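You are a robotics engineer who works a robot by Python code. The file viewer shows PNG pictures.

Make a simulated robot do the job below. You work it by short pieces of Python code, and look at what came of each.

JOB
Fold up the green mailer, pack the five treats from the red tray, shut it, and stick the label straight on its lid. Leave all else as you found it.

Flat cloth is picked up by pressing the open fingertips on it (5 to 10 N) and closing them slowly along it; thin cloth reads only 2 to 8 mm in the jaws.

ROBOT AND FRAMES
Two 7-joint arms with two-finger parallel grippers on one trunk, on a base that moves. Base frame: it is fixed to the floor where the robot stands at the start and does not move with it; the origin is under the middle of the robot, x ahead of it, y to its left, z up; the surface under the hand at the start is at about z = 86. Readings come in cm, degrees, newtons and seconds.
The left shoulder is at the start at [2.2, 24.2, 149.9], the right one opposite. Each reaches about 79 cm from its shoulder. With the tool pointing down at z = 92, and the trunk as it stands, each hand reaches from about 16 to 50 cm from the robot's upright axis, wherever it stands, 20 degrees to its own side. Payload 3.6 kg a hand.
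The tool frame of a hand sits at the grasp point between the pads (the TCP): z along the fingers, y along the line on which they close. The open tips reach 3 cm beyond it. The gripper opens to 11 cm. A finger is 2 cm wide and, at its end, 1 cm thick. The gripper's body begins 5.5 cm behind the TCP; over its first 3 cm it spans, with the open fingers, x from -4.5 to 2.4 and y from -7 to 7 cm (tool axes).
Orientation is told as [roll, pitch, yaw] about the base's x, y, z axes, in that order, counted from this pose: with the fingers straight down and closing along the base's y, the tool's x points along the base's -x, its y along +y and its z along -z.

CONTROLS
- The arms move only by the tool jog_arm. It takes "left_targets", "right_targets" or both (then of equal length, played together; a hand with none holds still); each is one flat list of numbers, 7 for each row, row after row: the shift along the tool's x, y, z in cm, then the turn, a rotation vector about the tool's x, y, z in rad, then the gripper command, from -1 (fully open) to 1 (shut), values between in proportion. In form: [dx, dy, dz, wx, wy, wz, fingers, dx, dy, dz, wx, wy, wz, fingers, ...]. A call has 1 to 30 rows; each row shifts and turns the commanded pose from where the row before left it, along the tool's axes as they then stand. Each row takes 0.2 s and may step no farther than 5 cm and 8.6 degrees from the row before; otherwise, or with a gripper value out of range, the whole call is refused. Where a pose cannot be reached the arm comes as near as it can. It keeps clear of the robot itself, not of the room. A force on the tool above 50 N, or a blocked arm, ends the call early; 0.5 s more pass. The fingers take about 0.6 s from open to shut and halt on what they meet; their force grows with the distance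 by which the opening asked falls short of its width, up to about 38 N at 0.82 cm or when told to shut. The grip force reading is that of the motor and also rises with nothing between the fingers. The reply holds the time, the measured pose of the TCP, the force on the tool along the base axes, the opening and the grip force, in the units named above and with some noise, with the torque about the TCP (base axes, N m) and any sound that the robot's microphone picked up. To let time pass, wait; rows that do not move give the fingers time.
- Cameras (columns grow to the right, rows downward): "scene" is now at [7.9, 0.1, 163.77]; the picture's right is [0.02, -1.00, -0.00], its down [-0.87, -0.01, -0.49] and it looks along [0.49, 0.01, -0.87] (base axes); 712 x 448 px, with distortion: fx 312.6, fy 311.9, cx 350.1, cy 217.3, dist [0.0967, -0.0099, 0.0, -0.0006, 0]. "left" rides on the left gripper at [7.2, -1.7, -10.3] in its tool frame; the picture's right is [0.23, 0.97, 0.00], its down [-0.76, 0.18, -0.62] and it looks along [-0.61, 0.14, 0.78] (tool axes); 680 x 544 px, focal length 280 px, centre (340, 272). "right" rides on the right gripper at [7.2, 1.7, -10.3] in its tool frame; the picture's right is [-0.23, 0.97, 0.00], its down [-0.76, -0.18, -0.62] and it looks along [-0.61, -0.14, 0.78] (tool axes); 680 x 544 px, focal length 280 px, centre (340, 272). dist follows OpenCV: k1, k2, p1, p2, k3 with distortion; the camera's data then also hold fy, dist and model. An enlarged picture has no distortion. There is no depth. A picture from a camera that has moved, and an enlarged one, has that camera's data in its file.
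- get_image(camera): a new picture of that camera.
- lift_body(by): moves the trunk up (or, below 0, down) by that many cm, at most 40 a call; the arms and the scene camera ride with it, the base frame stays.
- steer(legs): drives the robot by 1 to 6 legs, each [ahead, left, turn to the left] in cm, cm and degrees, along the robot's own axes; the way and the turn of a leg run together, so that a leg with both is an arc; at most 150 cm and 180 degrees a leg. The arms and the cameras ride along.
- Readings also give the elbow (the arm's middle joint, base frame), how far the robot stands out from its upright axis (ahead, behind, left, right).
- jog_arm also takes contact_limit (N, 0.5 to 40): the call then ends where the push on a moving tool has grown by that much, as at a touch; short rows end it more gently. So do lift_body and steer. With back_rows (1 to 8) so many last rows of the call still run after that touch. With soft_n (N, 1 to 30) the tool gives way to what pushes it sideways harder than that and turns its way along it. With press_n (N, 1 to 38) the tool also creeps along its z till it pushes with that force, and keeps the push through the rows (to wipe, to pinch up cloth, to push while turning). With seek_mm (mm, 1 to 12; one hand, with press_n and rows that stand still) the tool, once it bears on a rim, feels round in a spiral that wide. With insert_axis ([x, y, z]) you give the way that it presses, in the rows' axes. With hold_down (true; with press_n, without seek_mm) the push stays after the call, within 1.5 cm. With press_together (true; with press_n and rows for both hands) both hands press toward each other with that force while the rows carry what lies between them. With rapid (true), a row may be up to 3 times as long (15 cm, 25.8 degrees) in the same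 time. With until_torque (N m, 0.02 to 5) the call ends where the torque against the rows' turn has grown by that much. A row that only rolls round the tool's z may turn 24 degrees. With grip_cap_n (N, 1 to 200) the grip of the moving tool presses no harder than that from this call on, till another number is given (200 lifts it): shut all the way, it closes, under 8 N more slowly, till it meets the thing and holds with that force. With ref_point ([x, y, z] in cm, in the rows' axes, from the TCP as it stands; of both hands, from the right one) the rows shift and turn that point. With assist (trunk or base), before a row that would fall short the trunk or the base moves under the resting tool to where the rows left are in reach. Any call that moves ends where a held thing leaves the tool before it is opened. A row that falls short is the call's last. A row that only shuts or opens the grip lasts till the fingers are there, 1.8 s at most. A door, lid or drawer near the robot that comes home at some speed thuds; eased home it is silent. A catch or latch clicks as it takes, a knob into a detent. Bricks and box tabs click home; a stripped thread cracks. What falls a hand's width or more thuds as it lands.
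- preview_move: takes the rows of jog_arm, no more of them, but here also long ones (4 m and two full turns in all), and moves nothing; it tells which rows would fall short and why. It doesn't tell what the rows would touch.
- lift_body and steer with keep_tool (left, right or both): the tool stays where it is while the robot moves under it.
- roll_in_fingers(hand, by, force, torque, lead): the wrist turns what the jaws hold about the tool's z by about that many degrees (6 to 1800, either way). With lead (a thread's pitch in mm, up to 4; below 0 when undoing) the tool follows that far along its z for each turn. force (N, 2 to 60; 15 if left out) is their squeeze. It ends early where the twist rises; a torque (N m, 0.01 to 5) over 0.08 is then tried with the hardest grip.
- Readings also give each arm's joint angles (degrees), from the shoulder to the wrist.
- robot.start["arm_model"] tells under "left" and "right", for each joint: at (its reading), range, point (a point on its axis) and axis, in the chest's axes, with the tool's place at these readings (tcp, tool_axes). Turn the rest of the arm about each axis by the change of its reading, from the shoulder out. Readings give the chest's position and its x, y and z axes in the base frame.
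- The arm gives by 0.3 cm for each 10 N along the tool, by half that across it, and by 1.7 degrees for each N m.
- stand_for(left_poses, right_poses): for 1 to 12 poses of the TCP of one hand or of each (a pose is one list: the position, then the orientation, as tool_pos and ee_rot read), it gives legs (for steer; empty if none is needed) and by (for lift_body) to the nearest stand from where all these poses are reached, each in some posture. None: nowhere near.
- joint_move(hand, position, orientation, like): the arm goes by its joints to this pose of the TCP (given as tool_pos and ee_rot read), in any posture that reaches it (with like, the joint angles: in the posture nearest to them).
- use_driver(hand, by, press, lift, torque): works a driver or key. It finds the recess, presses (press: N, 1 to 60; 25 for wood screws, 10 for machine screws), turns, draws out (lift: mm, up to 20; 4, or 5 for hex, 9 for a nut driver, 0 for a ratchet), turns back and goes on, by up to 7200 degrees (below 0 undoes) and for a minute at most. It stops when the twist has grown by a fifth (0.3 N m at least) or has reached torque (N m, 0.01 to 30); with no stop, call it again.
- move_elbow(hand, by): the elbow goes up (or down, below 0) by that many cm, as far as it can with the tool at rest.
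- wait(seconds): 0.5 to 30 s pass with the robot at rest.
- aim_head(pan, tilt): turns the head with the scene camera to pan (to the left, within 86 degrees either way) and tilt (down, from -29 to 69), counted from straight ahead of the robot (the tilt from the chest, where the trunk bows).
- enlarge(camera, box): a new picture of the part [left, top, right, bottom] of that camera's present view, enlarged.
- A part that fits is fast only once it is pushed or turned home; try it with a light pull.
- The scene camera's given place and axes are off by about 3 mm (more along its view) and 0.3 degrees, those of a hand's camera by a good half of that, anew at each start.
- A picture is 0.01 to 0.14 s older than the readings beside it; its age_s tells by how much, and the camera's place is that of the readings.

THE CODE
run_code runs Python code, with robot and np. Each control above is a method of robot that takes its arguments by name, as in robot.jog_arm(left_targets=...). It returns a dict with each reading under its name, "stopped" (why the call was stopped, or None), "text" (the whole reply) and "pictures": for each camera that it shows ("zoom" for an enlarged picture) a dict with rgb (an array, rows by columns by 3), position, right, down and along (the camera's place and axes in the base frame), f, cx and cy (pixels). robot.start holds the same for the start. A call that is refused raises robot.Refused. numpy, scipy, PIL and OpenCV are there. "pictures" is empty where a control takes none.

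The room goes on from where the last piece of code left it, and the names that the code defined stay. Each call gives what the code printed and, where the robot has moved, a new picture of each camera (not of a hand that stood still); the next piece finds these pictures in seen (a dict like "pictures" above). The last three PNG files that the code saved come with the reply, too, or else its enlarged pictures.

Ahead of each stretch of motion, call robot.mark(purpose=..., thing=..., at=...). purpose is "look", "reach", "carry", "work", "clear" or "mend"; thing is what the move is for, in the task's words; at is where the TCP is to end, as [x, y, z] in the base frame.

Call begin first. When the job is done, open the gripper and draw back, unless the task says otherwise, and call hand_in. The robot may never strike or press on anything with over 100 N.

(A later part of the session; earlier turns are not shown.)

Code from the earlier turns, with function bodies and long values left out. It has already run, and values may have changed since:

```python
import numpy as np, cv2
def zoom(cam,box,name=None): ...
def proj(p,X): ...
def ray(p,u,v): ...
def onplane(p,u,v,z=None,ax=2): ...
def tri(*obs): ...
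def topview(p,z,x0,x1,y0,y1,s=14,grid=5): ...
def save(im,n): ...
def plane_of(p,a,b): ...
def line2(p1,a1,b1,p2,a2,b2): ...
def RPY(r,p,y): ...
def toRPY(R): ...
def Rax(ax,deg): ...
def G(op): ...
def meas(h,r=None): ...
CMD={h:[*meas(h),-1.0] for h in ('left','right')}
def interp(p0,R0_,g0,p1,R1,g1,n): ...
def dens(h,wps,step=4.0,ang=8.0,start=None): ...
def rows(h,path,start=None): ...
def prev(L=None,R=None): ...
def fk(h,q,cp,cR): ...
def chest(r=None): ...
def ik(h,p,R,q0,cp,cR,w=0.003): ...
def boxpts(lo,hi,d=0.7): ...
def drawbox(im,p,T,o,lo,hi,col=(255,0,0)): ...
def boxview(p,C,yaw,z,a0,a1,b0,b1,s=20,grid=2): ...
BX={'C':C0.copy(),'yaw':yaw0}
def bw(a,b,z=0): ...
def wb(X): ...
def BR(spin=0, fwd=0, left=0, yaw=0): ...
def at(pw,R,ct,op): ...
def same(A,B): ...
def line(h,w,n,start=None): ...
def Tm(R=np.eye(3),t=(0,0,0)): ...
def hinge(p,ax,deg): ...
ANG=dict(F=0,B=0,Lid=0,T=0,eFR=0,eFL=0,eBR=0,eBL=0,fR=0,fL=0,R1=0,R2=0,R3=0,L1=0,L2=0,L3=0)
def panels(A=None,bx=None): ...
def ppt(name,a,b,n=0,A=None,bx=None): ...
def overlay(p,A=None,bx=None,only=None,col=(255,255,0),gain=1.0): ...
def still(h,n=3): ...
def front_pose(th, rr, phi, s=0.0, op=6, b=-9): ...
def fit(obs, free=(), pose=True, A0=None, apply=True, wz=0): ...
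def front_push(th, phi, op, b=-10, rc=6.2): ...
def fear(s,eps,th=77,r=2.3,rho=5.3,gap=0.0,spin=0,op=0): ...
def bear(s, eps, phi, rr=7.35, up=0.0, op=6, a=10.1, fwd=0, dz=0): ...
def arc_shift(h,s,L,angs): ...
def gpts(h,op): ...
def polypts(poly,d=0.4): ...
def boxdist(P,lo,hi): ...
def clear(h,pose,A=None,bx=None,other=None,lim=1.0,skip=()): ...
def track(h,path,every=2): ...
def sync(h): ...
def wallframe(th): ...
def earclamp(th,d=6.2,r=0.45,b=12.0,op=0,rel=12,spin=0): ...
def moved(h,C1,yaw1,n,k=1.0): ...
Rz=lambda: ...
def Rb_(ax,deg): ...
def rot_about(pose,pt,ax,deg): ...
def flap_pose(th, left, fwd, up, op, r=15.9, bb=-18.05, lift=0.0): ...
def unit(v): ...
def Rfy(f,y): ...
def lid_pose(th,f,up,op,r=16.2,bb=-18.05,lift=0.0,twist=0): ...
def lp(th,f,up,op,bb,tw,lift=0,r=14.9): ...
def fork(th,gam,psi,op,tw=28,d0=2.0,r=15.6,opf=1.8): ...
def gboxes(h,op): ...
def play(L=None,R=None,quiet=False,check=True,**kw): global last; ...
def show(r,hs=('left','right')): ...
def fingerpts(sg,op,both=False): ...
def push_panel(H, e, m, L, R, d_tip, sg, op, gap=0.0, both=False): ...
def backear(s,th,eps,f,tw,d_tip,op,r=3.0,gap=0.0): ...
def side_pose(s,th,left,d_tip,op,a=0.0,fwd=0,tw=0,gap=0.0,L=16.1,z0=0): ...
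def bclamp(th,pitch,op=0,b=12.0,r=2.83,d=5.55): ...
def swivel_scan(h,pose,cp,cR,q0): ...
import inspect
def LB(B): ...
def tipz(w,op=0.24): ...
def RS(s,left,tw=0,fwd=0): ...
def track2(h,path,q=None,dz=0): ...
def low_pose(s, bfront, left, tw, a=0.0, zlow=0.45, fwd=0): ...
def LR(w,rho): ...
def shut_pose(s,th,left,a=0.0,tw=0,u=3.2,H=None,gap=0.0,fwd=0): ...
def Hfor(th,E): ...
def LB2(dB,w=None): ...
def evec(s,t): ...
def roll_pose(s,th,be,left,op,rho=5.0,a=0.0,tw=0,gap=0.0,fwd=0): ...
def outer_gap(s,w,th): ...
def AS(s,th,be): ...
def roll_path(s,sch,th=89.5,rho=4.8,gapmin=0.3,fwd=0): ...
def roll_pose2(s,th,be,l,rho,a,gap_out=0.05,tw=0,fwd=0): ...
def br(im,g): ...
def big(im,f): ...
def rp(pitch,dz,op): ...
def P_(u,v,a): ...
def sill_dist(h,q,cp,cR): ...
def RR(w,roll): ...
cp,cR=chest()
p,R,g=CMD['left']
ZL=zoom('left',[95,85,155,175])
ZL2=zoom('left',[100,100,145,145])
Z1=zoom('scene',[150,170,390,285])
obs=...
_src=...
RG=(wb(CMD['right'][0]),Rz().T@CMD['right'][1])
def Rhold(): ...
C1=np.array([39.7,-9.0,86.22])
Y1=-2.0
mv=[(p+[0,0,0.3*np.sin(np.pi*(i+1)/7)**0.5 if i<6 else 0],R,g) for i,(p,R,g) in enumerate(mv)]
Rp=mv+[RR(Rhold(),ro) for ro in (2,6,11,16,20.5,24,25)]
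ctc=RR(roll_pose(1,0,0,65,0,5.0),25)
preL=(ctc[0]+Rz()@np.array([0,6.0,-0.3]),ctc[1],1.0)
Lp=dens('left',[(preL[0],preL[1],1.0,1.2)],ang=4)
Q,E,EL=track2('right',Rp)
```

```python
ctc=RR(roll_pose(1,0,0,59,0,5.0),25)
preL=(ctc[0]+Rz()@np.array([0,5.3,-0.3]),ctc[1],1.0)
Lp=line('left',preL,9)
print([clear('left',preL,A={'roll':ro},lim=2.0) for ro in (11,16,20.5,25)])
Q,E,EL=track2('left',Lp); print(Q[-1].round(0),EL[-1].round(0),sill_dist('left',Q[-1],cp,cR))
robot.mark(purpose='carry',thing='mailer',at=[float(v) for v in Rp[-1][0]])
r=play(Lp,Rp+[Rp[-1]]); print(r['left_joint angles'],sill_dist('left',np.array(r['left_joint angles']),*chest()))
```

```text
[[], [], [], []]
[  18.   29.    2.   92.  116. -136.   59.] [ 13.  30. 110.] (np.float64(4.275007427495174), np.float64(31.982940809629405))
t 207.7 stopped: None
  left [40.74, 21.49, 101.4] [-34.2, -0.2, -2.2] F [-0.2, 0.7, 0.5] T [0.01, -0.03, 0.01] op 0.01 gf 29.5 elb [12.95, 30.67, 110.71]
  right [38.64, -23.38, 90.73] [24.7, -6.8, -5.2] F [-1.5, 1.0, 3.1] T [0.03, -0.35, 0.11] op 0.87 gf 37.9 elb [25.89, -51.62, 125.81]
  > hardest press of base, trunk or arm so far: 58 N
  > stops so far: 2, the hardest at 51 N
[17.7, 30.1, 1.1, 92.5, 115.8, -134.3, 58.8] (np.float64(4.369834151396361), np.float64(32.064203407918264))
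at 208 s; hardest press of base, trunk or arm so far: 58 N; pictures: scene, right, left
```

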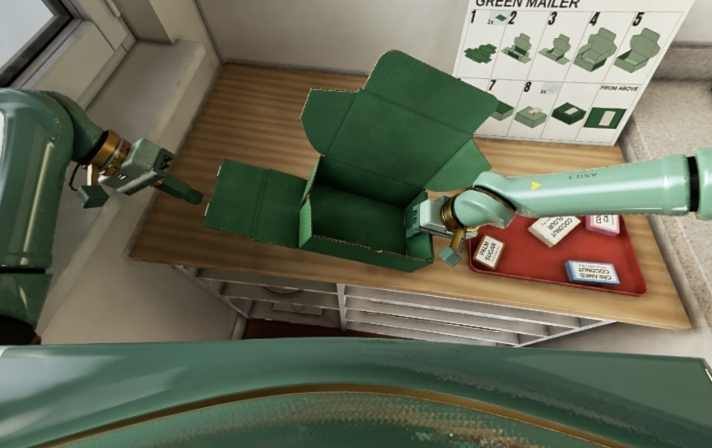

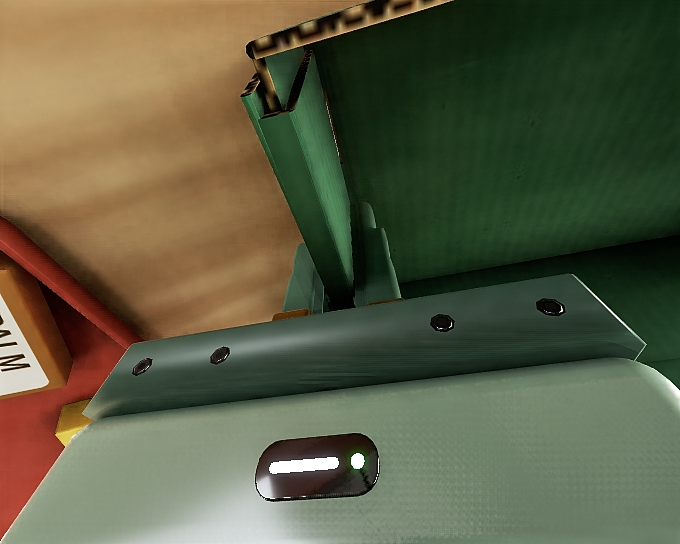

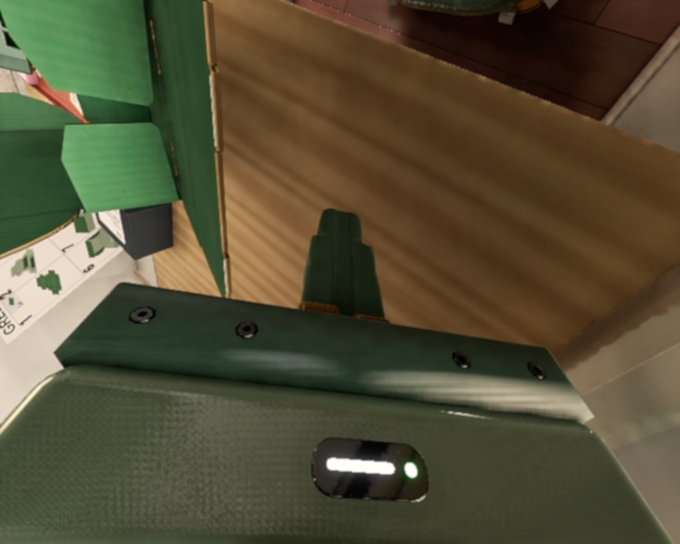

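```python
Z1=zoom('scene',[190,135,450,285]); im=overlay(Z1,A={'roll':25},gain=2.2); save(big((0.3*im+0.7*br(Z1['rgb'],2.2)).astype(np.uint8),2),'z0.png')
Lc=seen['left']; im=overlay(Lc,A={'roll':25},gain=1.8); save(big((0.4*im+0.6*br(Lc['rgb'],1.8)).astype(np.uint8)[:320,:400],3),'z1.png')
```

```text
at 208 s; hardest press of base, trunk or arm so far: 58 N; pictures: z0.png, z1.png
```

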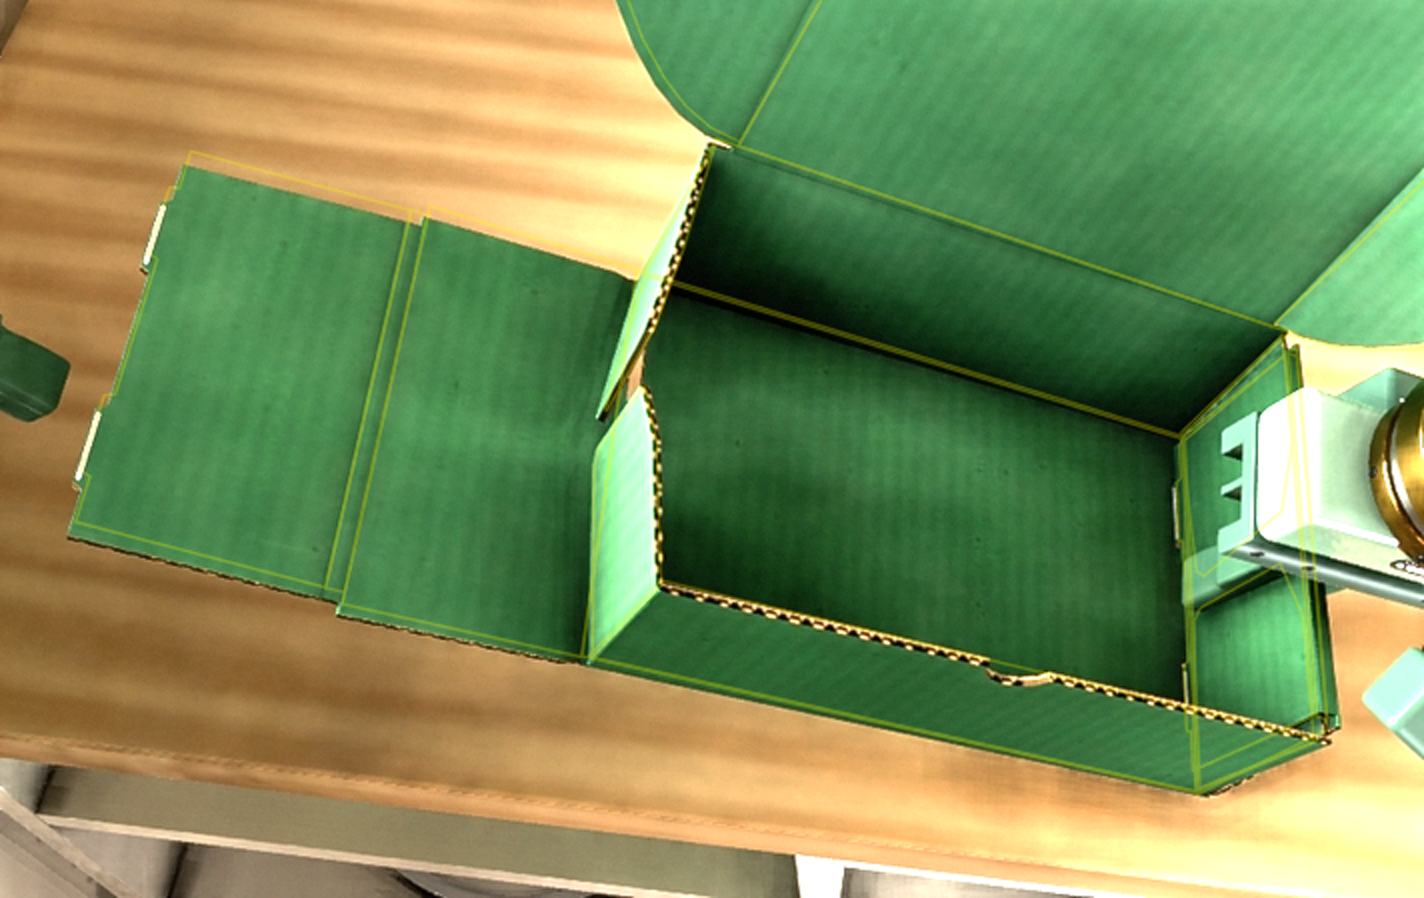

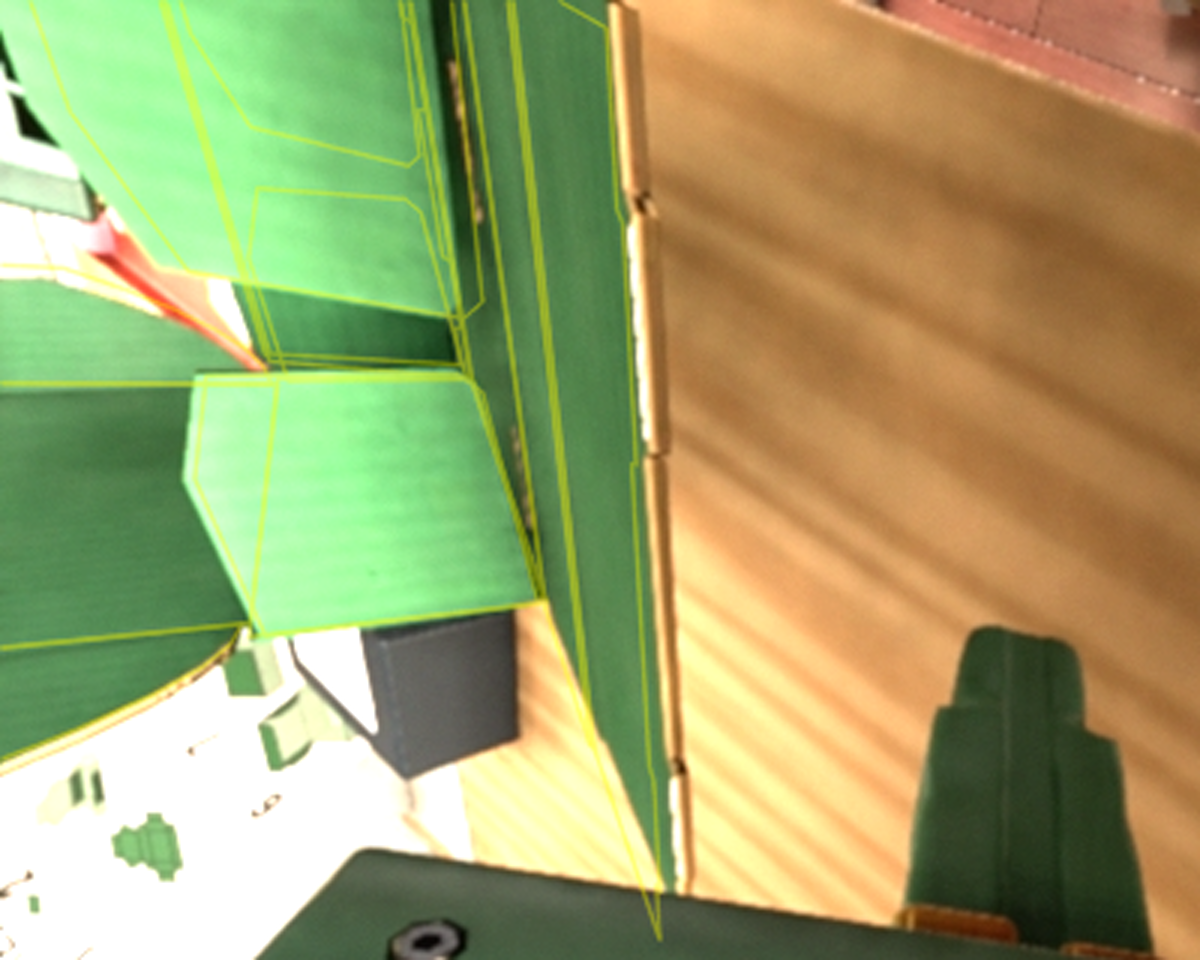

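```python
BX['C']=BX['C']+np.array([-0.1,-0.1,0])
RH=(bw(*(RG[0]+[0.1,0.1,0])),Rz()@RG[1],1.0)
def RR0(w,roll): return rot_about(w,(0.1,-12.22,-0.19),(1,0,0),roll)
sch=[(22,6,3,35,0,5.0),(19,12,6,36,0,5.0),(16,18,9,37,0,4.9),(13,25,13,38,0,4.9),(10,32,17,39,0,4.8),(7,40,19,40,0.8,4.8),(4,48,19,41,1.8,4.8),(1.5,56,19,42,3,4.8),(0,63,19,42,4.2,4.9),(0,70,20,42,5.4,5.0),(0,76,20,42,6.5,5.1),(0,82,21,42,7.3,5.2),(0,87,22,42,7.5,5.3)]
c0=RR(roll_pose(1,-1.5,0,59,0,5.0),25)
Lp=line('left',c0,3)+[RR(roll_pose(1,th,be,tl+ro,op,rho),ro) for ro,th,be,tl,op,rho in sch]
Rp=[tuple(CMD['right'])]*3+[RR0(RH,s_[0]) for s_ in sch]
print(np.round(RR0(RH,25)[0]-CMD['right'][0],2))
for w,s_ in zip(Lp[3:],sch):
    c=clear('left',w,A={'roll':s_[0],**AS(1,s_[1],s_[2])},lim=1.2,skip=('L3',))
    if c: print(s_,c)
robot.mark(purpose='work',thing='mailer left side panel',at=[float(v) for v in Lp[-1][0]])
r=play(Lp+[Lp[-1]],Rp)
```

```text
[ 0. -0.  0.]
t 212.3 stopped: None
  left [40.14, 6.85, 99.59] [-41.9, 0.1, -2.4] F [0.1, 2.0, -1.1] T [0.05, -0.02, 0.01] op 7.49 gf 0.0 elb [12.44, 21.97, 106.68]
  right [38.56, -21.21, 91.1] [-0.3, -7.6, -2.4] F [-0.5, -1.0, 2.7] T [0.2, -0.22, 0.08] op 0.87 gf 38.3 elb [31.46, -43.43, 127.93]
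  > hardest press of base, trunk or arm so far: 58 N
  > stops so far: 2, the hardest at 51 N
at 212 s; hardest press of base, trunk or arm so far: 58 N; pictures: scene, right, left
```

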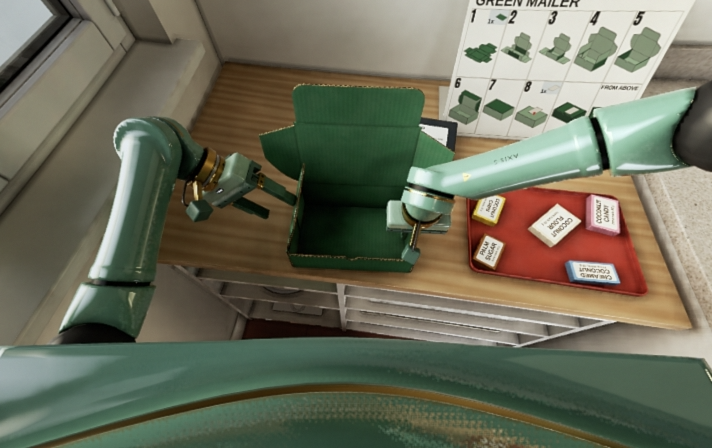

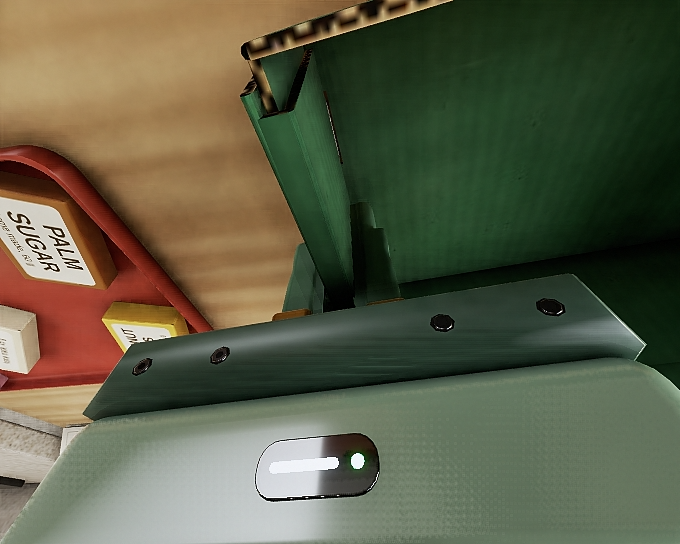

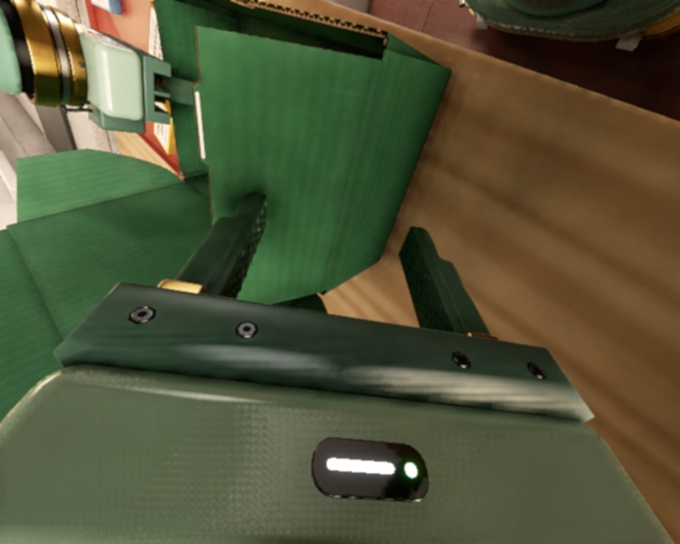

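```python
Z1=zoom('scene',[270,150,430,280]); A=AS(1,87,22)
im=overlay(Z1,A=A,gain=2.4); save(big((0.25*im+0.75*br(Z1['rgb'],2.4)).astype(np.uint8),2),'z0.png')
ZL=zoom('left',[180,10,480,320]); im=overlay(ZL,A=A,gain=2.4); save(big((0.25*im+0.75*br(ZL['rgb'],2.4)).astype(np.uint8),2),'z1.png')
```

```text
at 212 s; hardest press of base, trunk or arm so far: 58 N; pictures: z0.png, z1.png
```

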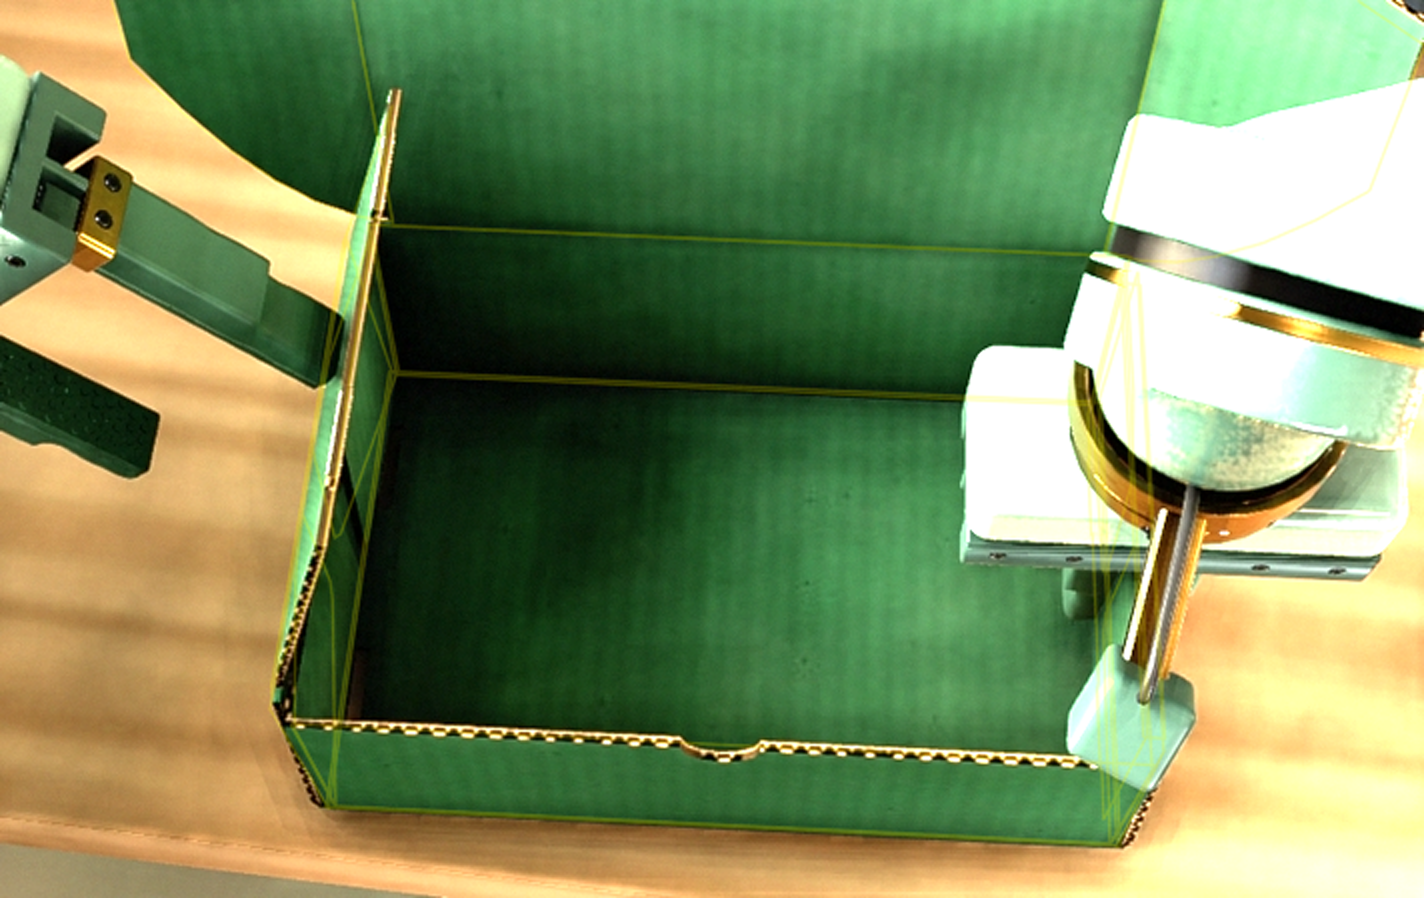

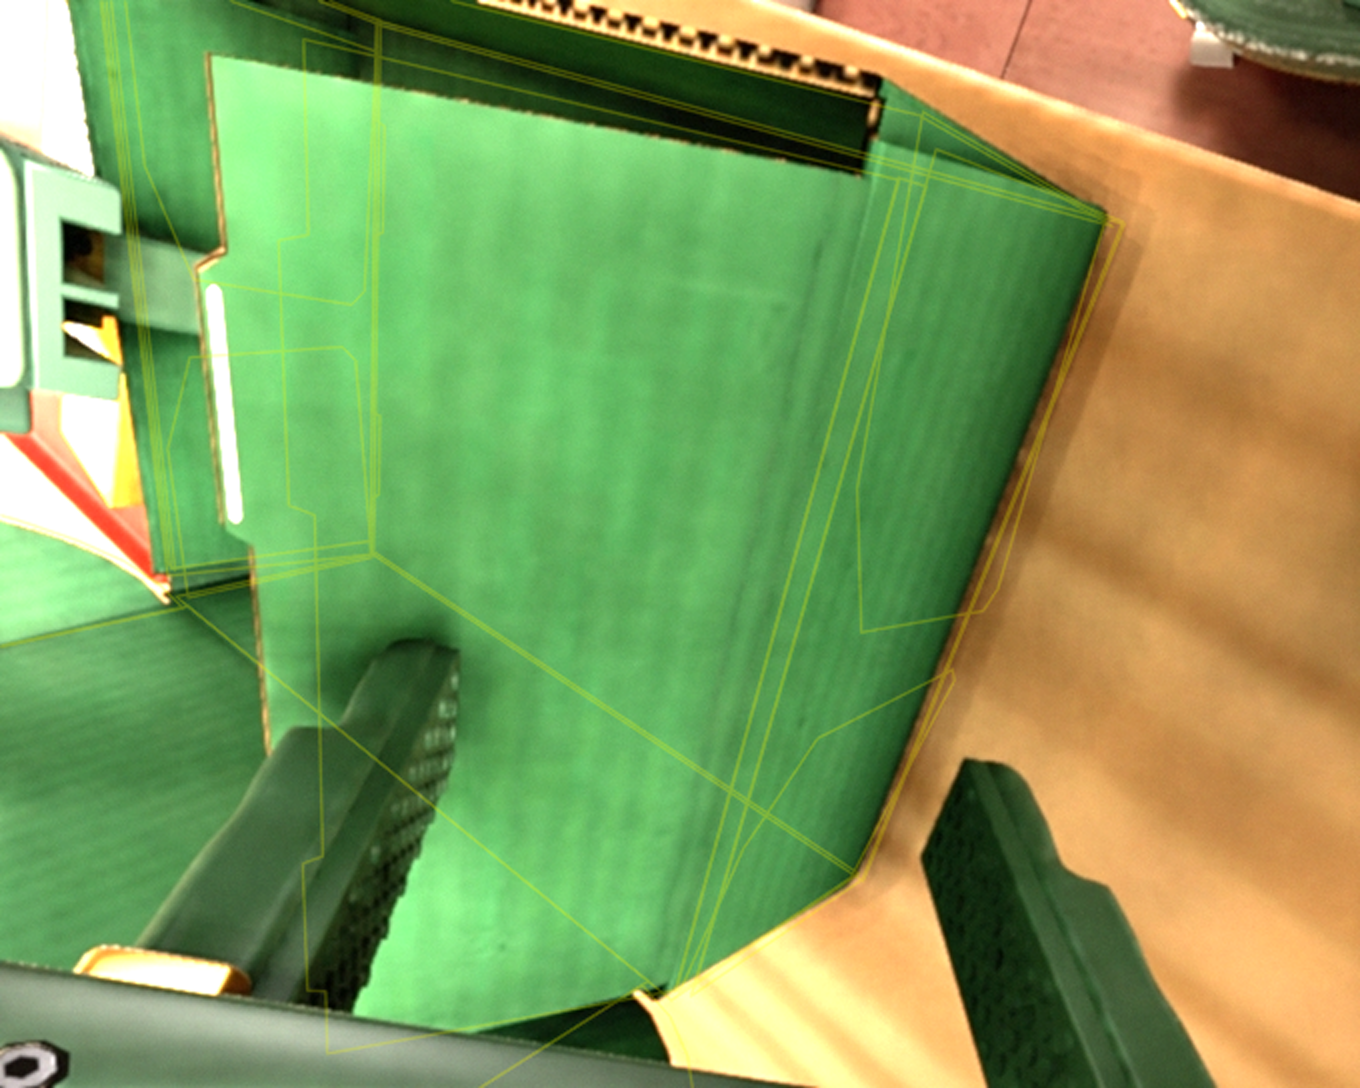

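```python
obs=[(Z1,198,45,'L3',7.2,28.15),(Z1,159,275,'L3',-7.2,28.15),(Z1,139,353,'L1',-7.93,20.05),(Z1,144,361,'F',-15.5,11.95),(Z1,161,402,'base',-7.9,12.2),(Z1,562,423,'base',-7.9,-12.2),
(ZL,105,27,'L3',-7.2,28.15),(ZL,437,70,'L1',-7.93,20.05),(ZL,439,40,'F',-15.5,11.95),(ZL,552,106,'base',-7.9,12.2),(ZL,427,441,'base',7.9,12.2),(ZL,84,297,'B',15.65,-11.95)]
A,bx=fit(obs,free=('F','B','L1','L2','roll'),A0={'L1':89,'L2':10,'L3':10},apply=False)
print(wb(tri((Z1,139,353),(ZL,437,70))[0]),wb(tri((Z1,161,402),(ZL,552,106))[0]),wb(tri((Z1,159,275),(ZL,105,27))[0]),wb(tri((Z1,144,361),(ZL,439,40))[0]))
```

```text
C [39.58 -9.15 86.22] yaw -2.01 {'F': np.float64(85.4), 'B': np.float64(83.7), 'L1': np.float64(88.4), 'L2': np.float64(6.7), 'roll': np.float64(1.5)} res [0.08 0.09 0.18 0.17 0.15 0.09 0.34 0.15 0.07 0.11 0.19 0.11]
[-7.96641562 12.07933451  8.42      ] [-8.02742605 12.10722226  0.73      ] [-7.03016062  9.91068826 16.22      ] [-8.48666989 11.79100225  8.34      ]
at 212 s; hardest press of base, trunk or arm so far: 58 N; pictures: none, as the robot has not moved
```

```python
BX.update(bx); ANG.update(F=85.5,B=84.5,eBL=90,eFL=90)
sync('left'); CMD['left'][2]=G(7.5)
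L1=[roll_pose(1,88,be,l,op,rho) for be,l,op,rho in ((28,42,7.5,5.4),(36,42,7.5,5.4),(44,42,7.5,5.4),(52,41,7.5,5.4))]
L1+=[roll_pose2(1,88,be,l,rho,0,go) for be,l,rho,go in ((61,39,5.4,0.7),(70,36,5.35,0.4),(78,33,5.25,0.2),(86,29,5.1,0.1),(94,25,4.95,0.05),(100,22,4.85,0.05))]
for w in L1: print(wb(w[0]).round(2),round((1-w[2])*5.5,1),outer_gap(1,w,88),clear('left',w,A=AS(1,88,90),lim=1.2,skip=('L1','L2','L3','eFL','eBL'),other=tuple(CMD['right'])))
Rp=line('right',RR0(RH,-2.0),3)
robot.mark(purpose='work',thing='mailer left inner panel',at=[float(v) for v in L1[-1][0]])
r=play(L1+[L1[-1]],Rp)
Z1=zoom('scene',[270,170,400,280]); save(big(br(Z1['rgb'],2.4),1.5),'z0.png')
```

```text
[-0.   15.22 13.12] 7.5 (4.15, 8.0) []
[ 0.   14.38 12.72] 7.5 (2.94, 7.5) []
[-0.   13.62 12.19] 7.5 (1.81, 7.0) []
[-0.   12.97 11.66] 7.5 (1.26, 6.5) []
[ 0.   12.33 11.21] 7.2 (0.7, 6.1) []
[ 0.   11.85 10.72] 7.1 (0.41, 5.8) []
[-0.   11.52 10.28] 6.8 (0.2, 5.5) []
[-0.   11.28  9.92] 6.4 (0.1, 5.4) []
[-0.   11.1   9.56] 6.0 (0.05, 5.3) []
[ 0.   11.01  9.29] 5.8 (0.05, 5.2) []
t 214.6 stopped: None
  left [39.93, 1.88, 95.74] [-22.4, -0.2, -1.8] F [-0.1, 0.8, 2.2] T [-0.07, 0.02, 0.03] op 5.74 gf 0.1 elb [13.05, 16.9, 106.46]
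  right [38.73, -21.1, 91.1] [-1.3, -8.2, -2.0] F [-0.6, -2.1, 2.7] T [0.88, -0.52, 0.0] op 0.87 gf 38.1 elb [31.42, -42.91, 127.43]
  > hardest press of base, trunk or arm so far: 58 N
  > stops so far: 2, the hardest at 51 N
at 215 s; hardest press of base, trunk or arm so far: 58 N; pictures: scene, left, z0.png
```

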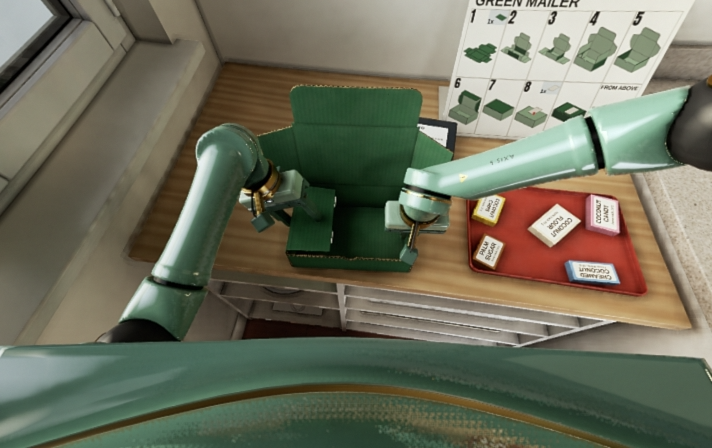

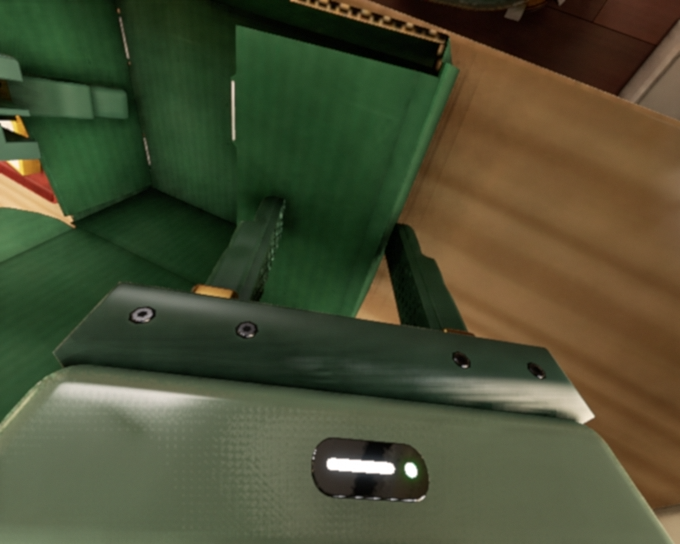

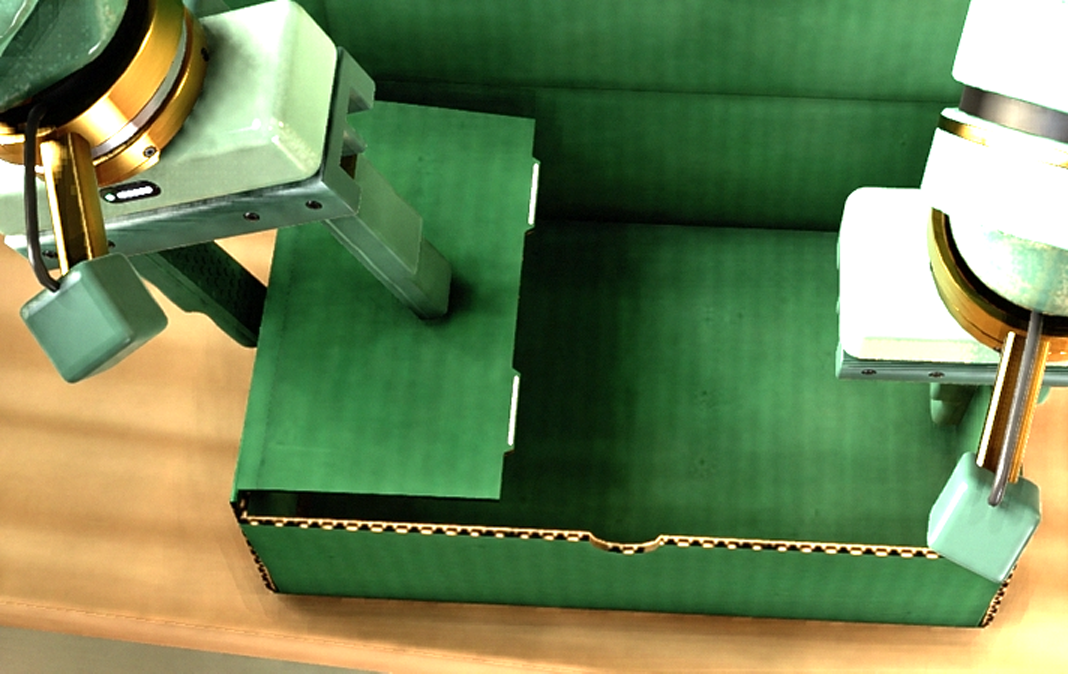

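```python
sch=((108,88,19,4.9,1),(116,88,16,4.95,3),(124,88,13,5.0,5),(131,88,11,5.1,7.5),(138,88.2,9,5.2,10),(145,88.4,7,5.35,12.5),(151,88.6,5,5.5,15),(157,88.9,3.5,5.65,17.5),(163,89.2,2,5.8,20),(168,89.5,1,5.95,22.5),(173,89.7,0,6.1,25))
L2=[roll_pose2(1,th,be,l,rho,0.2,0.05,fwd=f) for be,th,l,rho,f in sch]
for w,s_ in zip(L2,sch): print(s_[0],wb(w[0]).round(2),round((1-w[2])*5.5,2),clear('left',w,A={'L1':s_[1],'L2':s_[0]*0.33,'L3':s_[0]*0.67},lim=0.9,skip=('L1','L3','eFL','eBL')))
Q,E,EL=track2('left',L2); print(Q[-1].round(0),EL[-1].round(0),sill_dist('left',Q[-1],*chest()))
Rp=line('right',RR0(RH,-0.6),3)
robot.mark(purpose='work',thing='mailer left inner panel',at=[float(v) for v in L2[-1][0]])
r=play(L2+[L2[-1]],Rp,contact_limit=24); print(wb(meas('left')[0]))
Z1=zoom('scene',[270,200,350,280]); save(big(br(Z1['rgb'],2.4),1.5),'z0.png')
```

```text
108 [ 0.17 10.88  8.82] 5.6 []
116 [ 0.09 10.79  8.36] 5.37 [('u+', 'L2', 0.9)]
124 [-1.000e-02  1.074e+01  7.910e+00] 5.05 [('u+', 'L2', 0.8)]
131 [-0.13 10.75  7.44] 4.77 [('u+', 'L2', 0.7)]
138 [-0.25 10.78  6.97] 4.43 [('u+', 'L2', 0.7)]
145 [-0.39 10.83  6.46] 4.04 [('u+', 'L2', 0.6)]
151 [-0.53 10.9   6.03] 3.65 [('u+', 'L2', 0.5)]
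157 [-0.67 11.01  5.58] 3.19 [('u+', 'L2', 0.4)]
163 [-0.81 11.17  5.17] 2.68 [('u+', 'L2', 0.3)]
168 [-0.94 11.34  4.81] 2.2 [('u+', 'L2', 0.2), ('body', 'L2', 0.8)]
173 [-1.07 11.56  4.48] 1.72 [('u+', 'L2', 0.2), ('body', 'L2', 0.3)]
[  7.  13. -36. 104.  28. -97.  66.] [  8.  20. 105.] (np.float64(11.523675375912045), np.float64(20.284753394628268))
t 217.4 stopped: None
  left [38.87, 2.18, 91.59] [-1.4, -25.3, -1.5] F [-0.6, -1.0, 19.7] T [-0.43, 0.02, -0.11] op 2.1 gf 20.0 elb [7.81, 20.14, 105.21]
  right [38.51, -21.19, 90.94] [-0.9, -8.9, -2.1] F [0.3, -1.1, -2.6] T [0.24, -0.8, 0.03] op 0.87 gf 38.5 elb [31.55, -43.01, 127.64]
  > hardest press of base, trunk or arm so far: 58 N
  > stops so far: 2, the hardest at 51 N
[-1.10284296 11.3015485   5.37      ]
at 218 s; hardest press of base, trunk or arm so far: 58 N; pictures: scene, left, z0.png
```

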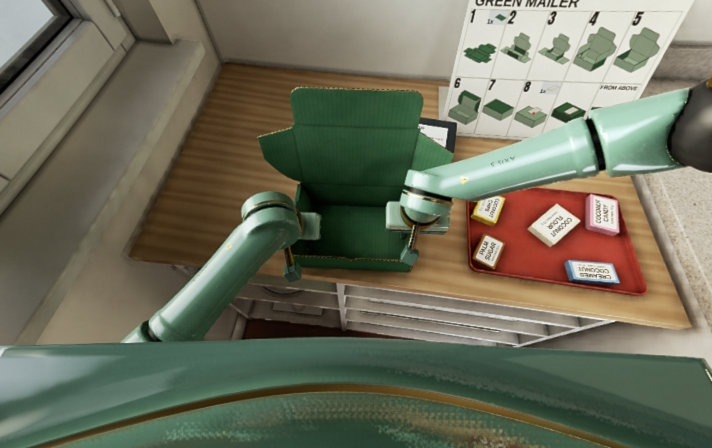

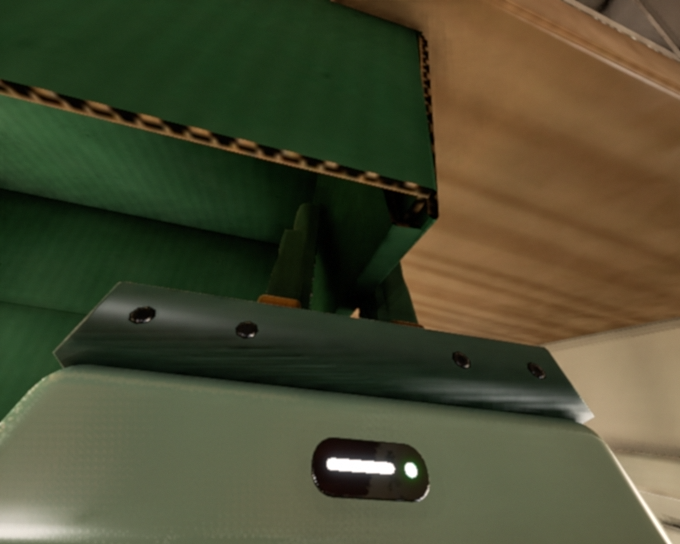

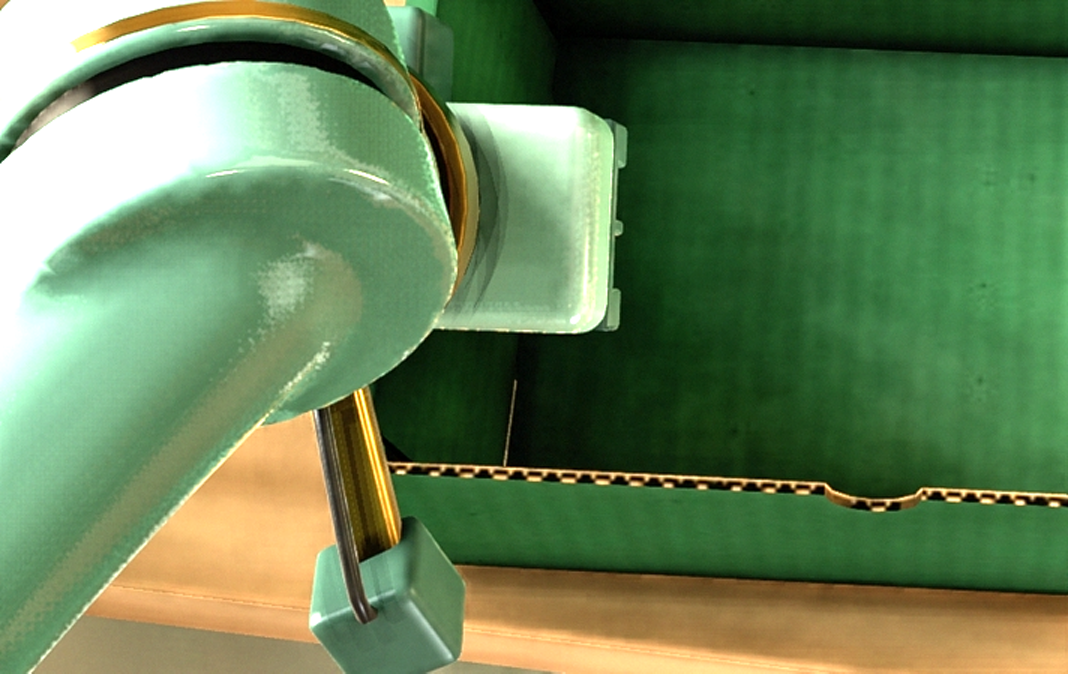

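```python
Zd=zoom('left',[350,160,460,260]); save(big(br(Zd['rgb'],4),1.4),'z0.png')
Ze=zoom('left',[260,140,380,320]); save(big(br(Ze['rgb'],5),1.5),'z1.png')
Zr=robot.get_image(camera='right')['pictures']['right']; save(br(Zr['rgb'],2.5),'z2.png')
```

```text
at 218 s; hardest press of base, trunk or arm so far: 58 N; pictures: z0.png, z1.png, z2.png
```

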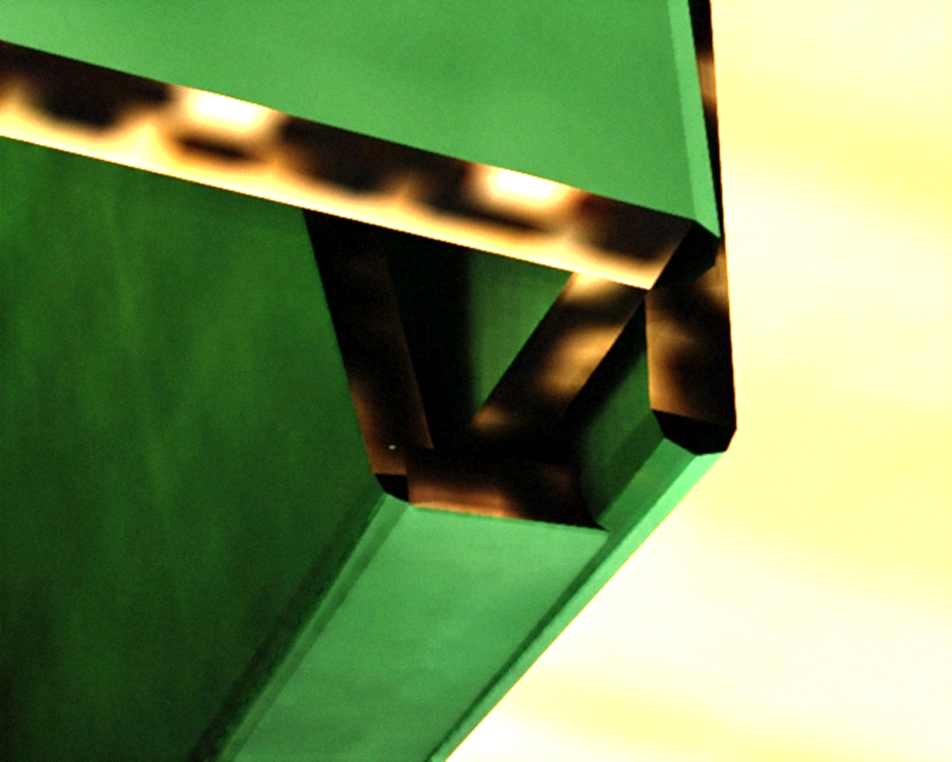

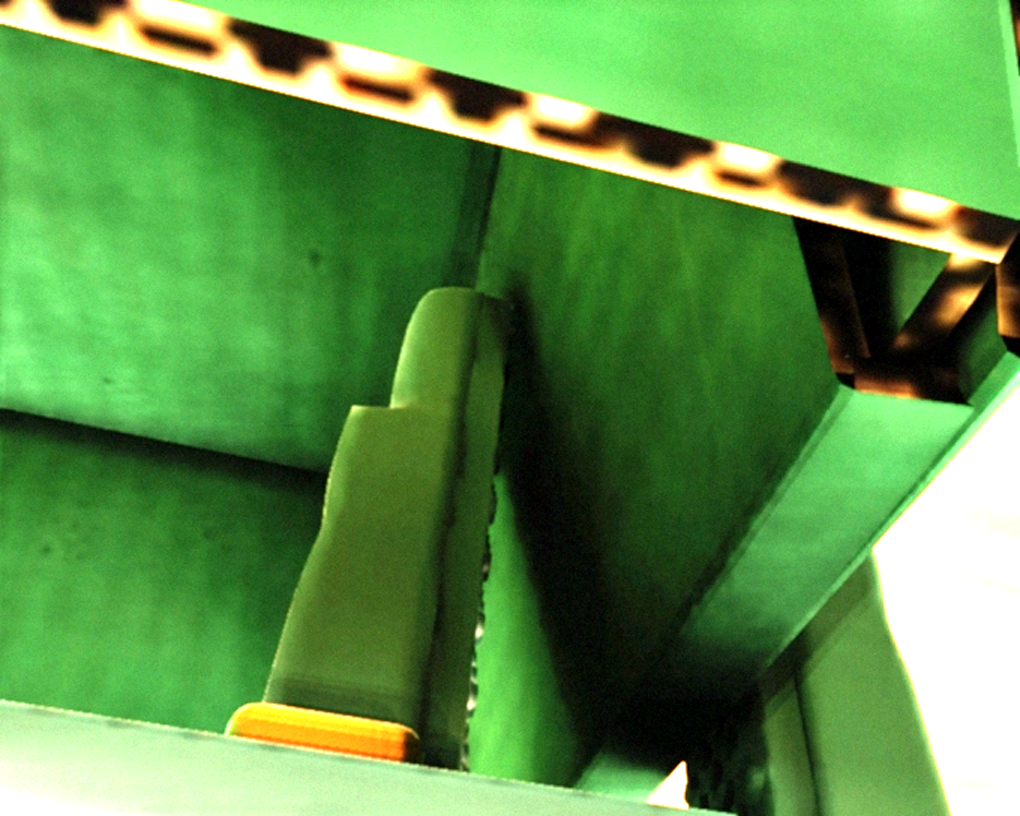

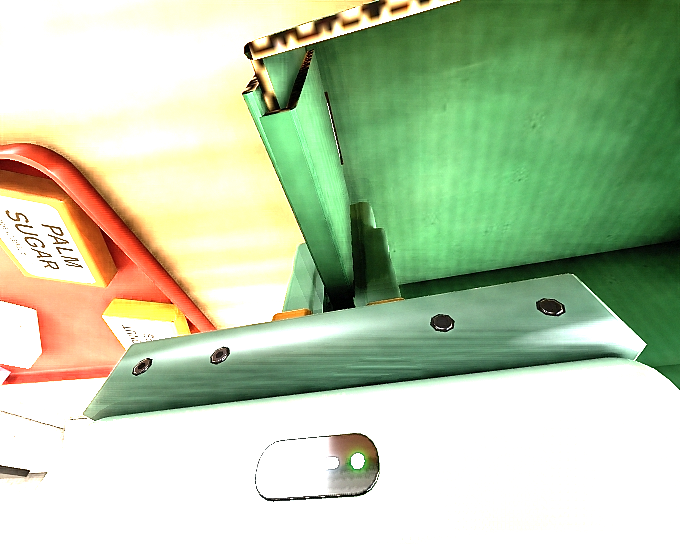

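```python
sync('left'); pm,Rm=meas('left'); q=wb(pm); CMD['left'][2]=G(1.72)
Lp=[(bw(q[0],11.4,q[2]+0.0),BR(fwd=25),G(1.72)),(bw(q[0],11.6,q[2]+0.05),BR(fwd=25),G(1.2)),(bw(q[0],11.8,q[2]),BR(fwd=25),G(0.6)),(bw(q[0],11.9,q[2]-0.1),BR(fwd=25),1.0)]
robot.mark(purpose='work',thing='mailer left tabs',at=[float(v) for v in Lp[-1][0]])
r=play(Lp+[Lp[-1]]*3); print(wb(meas('left')[0]))
Zd=zoom('left',[340,160,450,260]); save(big(br(Zd['rgb'],4),1.2),'z0.png')
Z1=zoom('scene',[285,225,325,265]); save(big(br(Z1['rgb'],3),1.5),'z1.png')
```

```text
t 219.0 stopped: None
  left [38.81, 2.72, 91.77] [0.1, -25.2, -2.1] F [0.0, -3.1, 9.4] T [-0.44, -0.17, -0.29] op 0.88 gf 35.5 elb [7.61, 20.06, 105.03]
  > hardest press of base, trunk or arm so far: 58 N
  > stops so far: 2, the hardest at 51 N
[-1.18178046 11.83910675  5.55      ]
at 219 s; hardest press of base, trunk or arm so far: 58 N; pictures: scene, left, z0.png, z1.png
```

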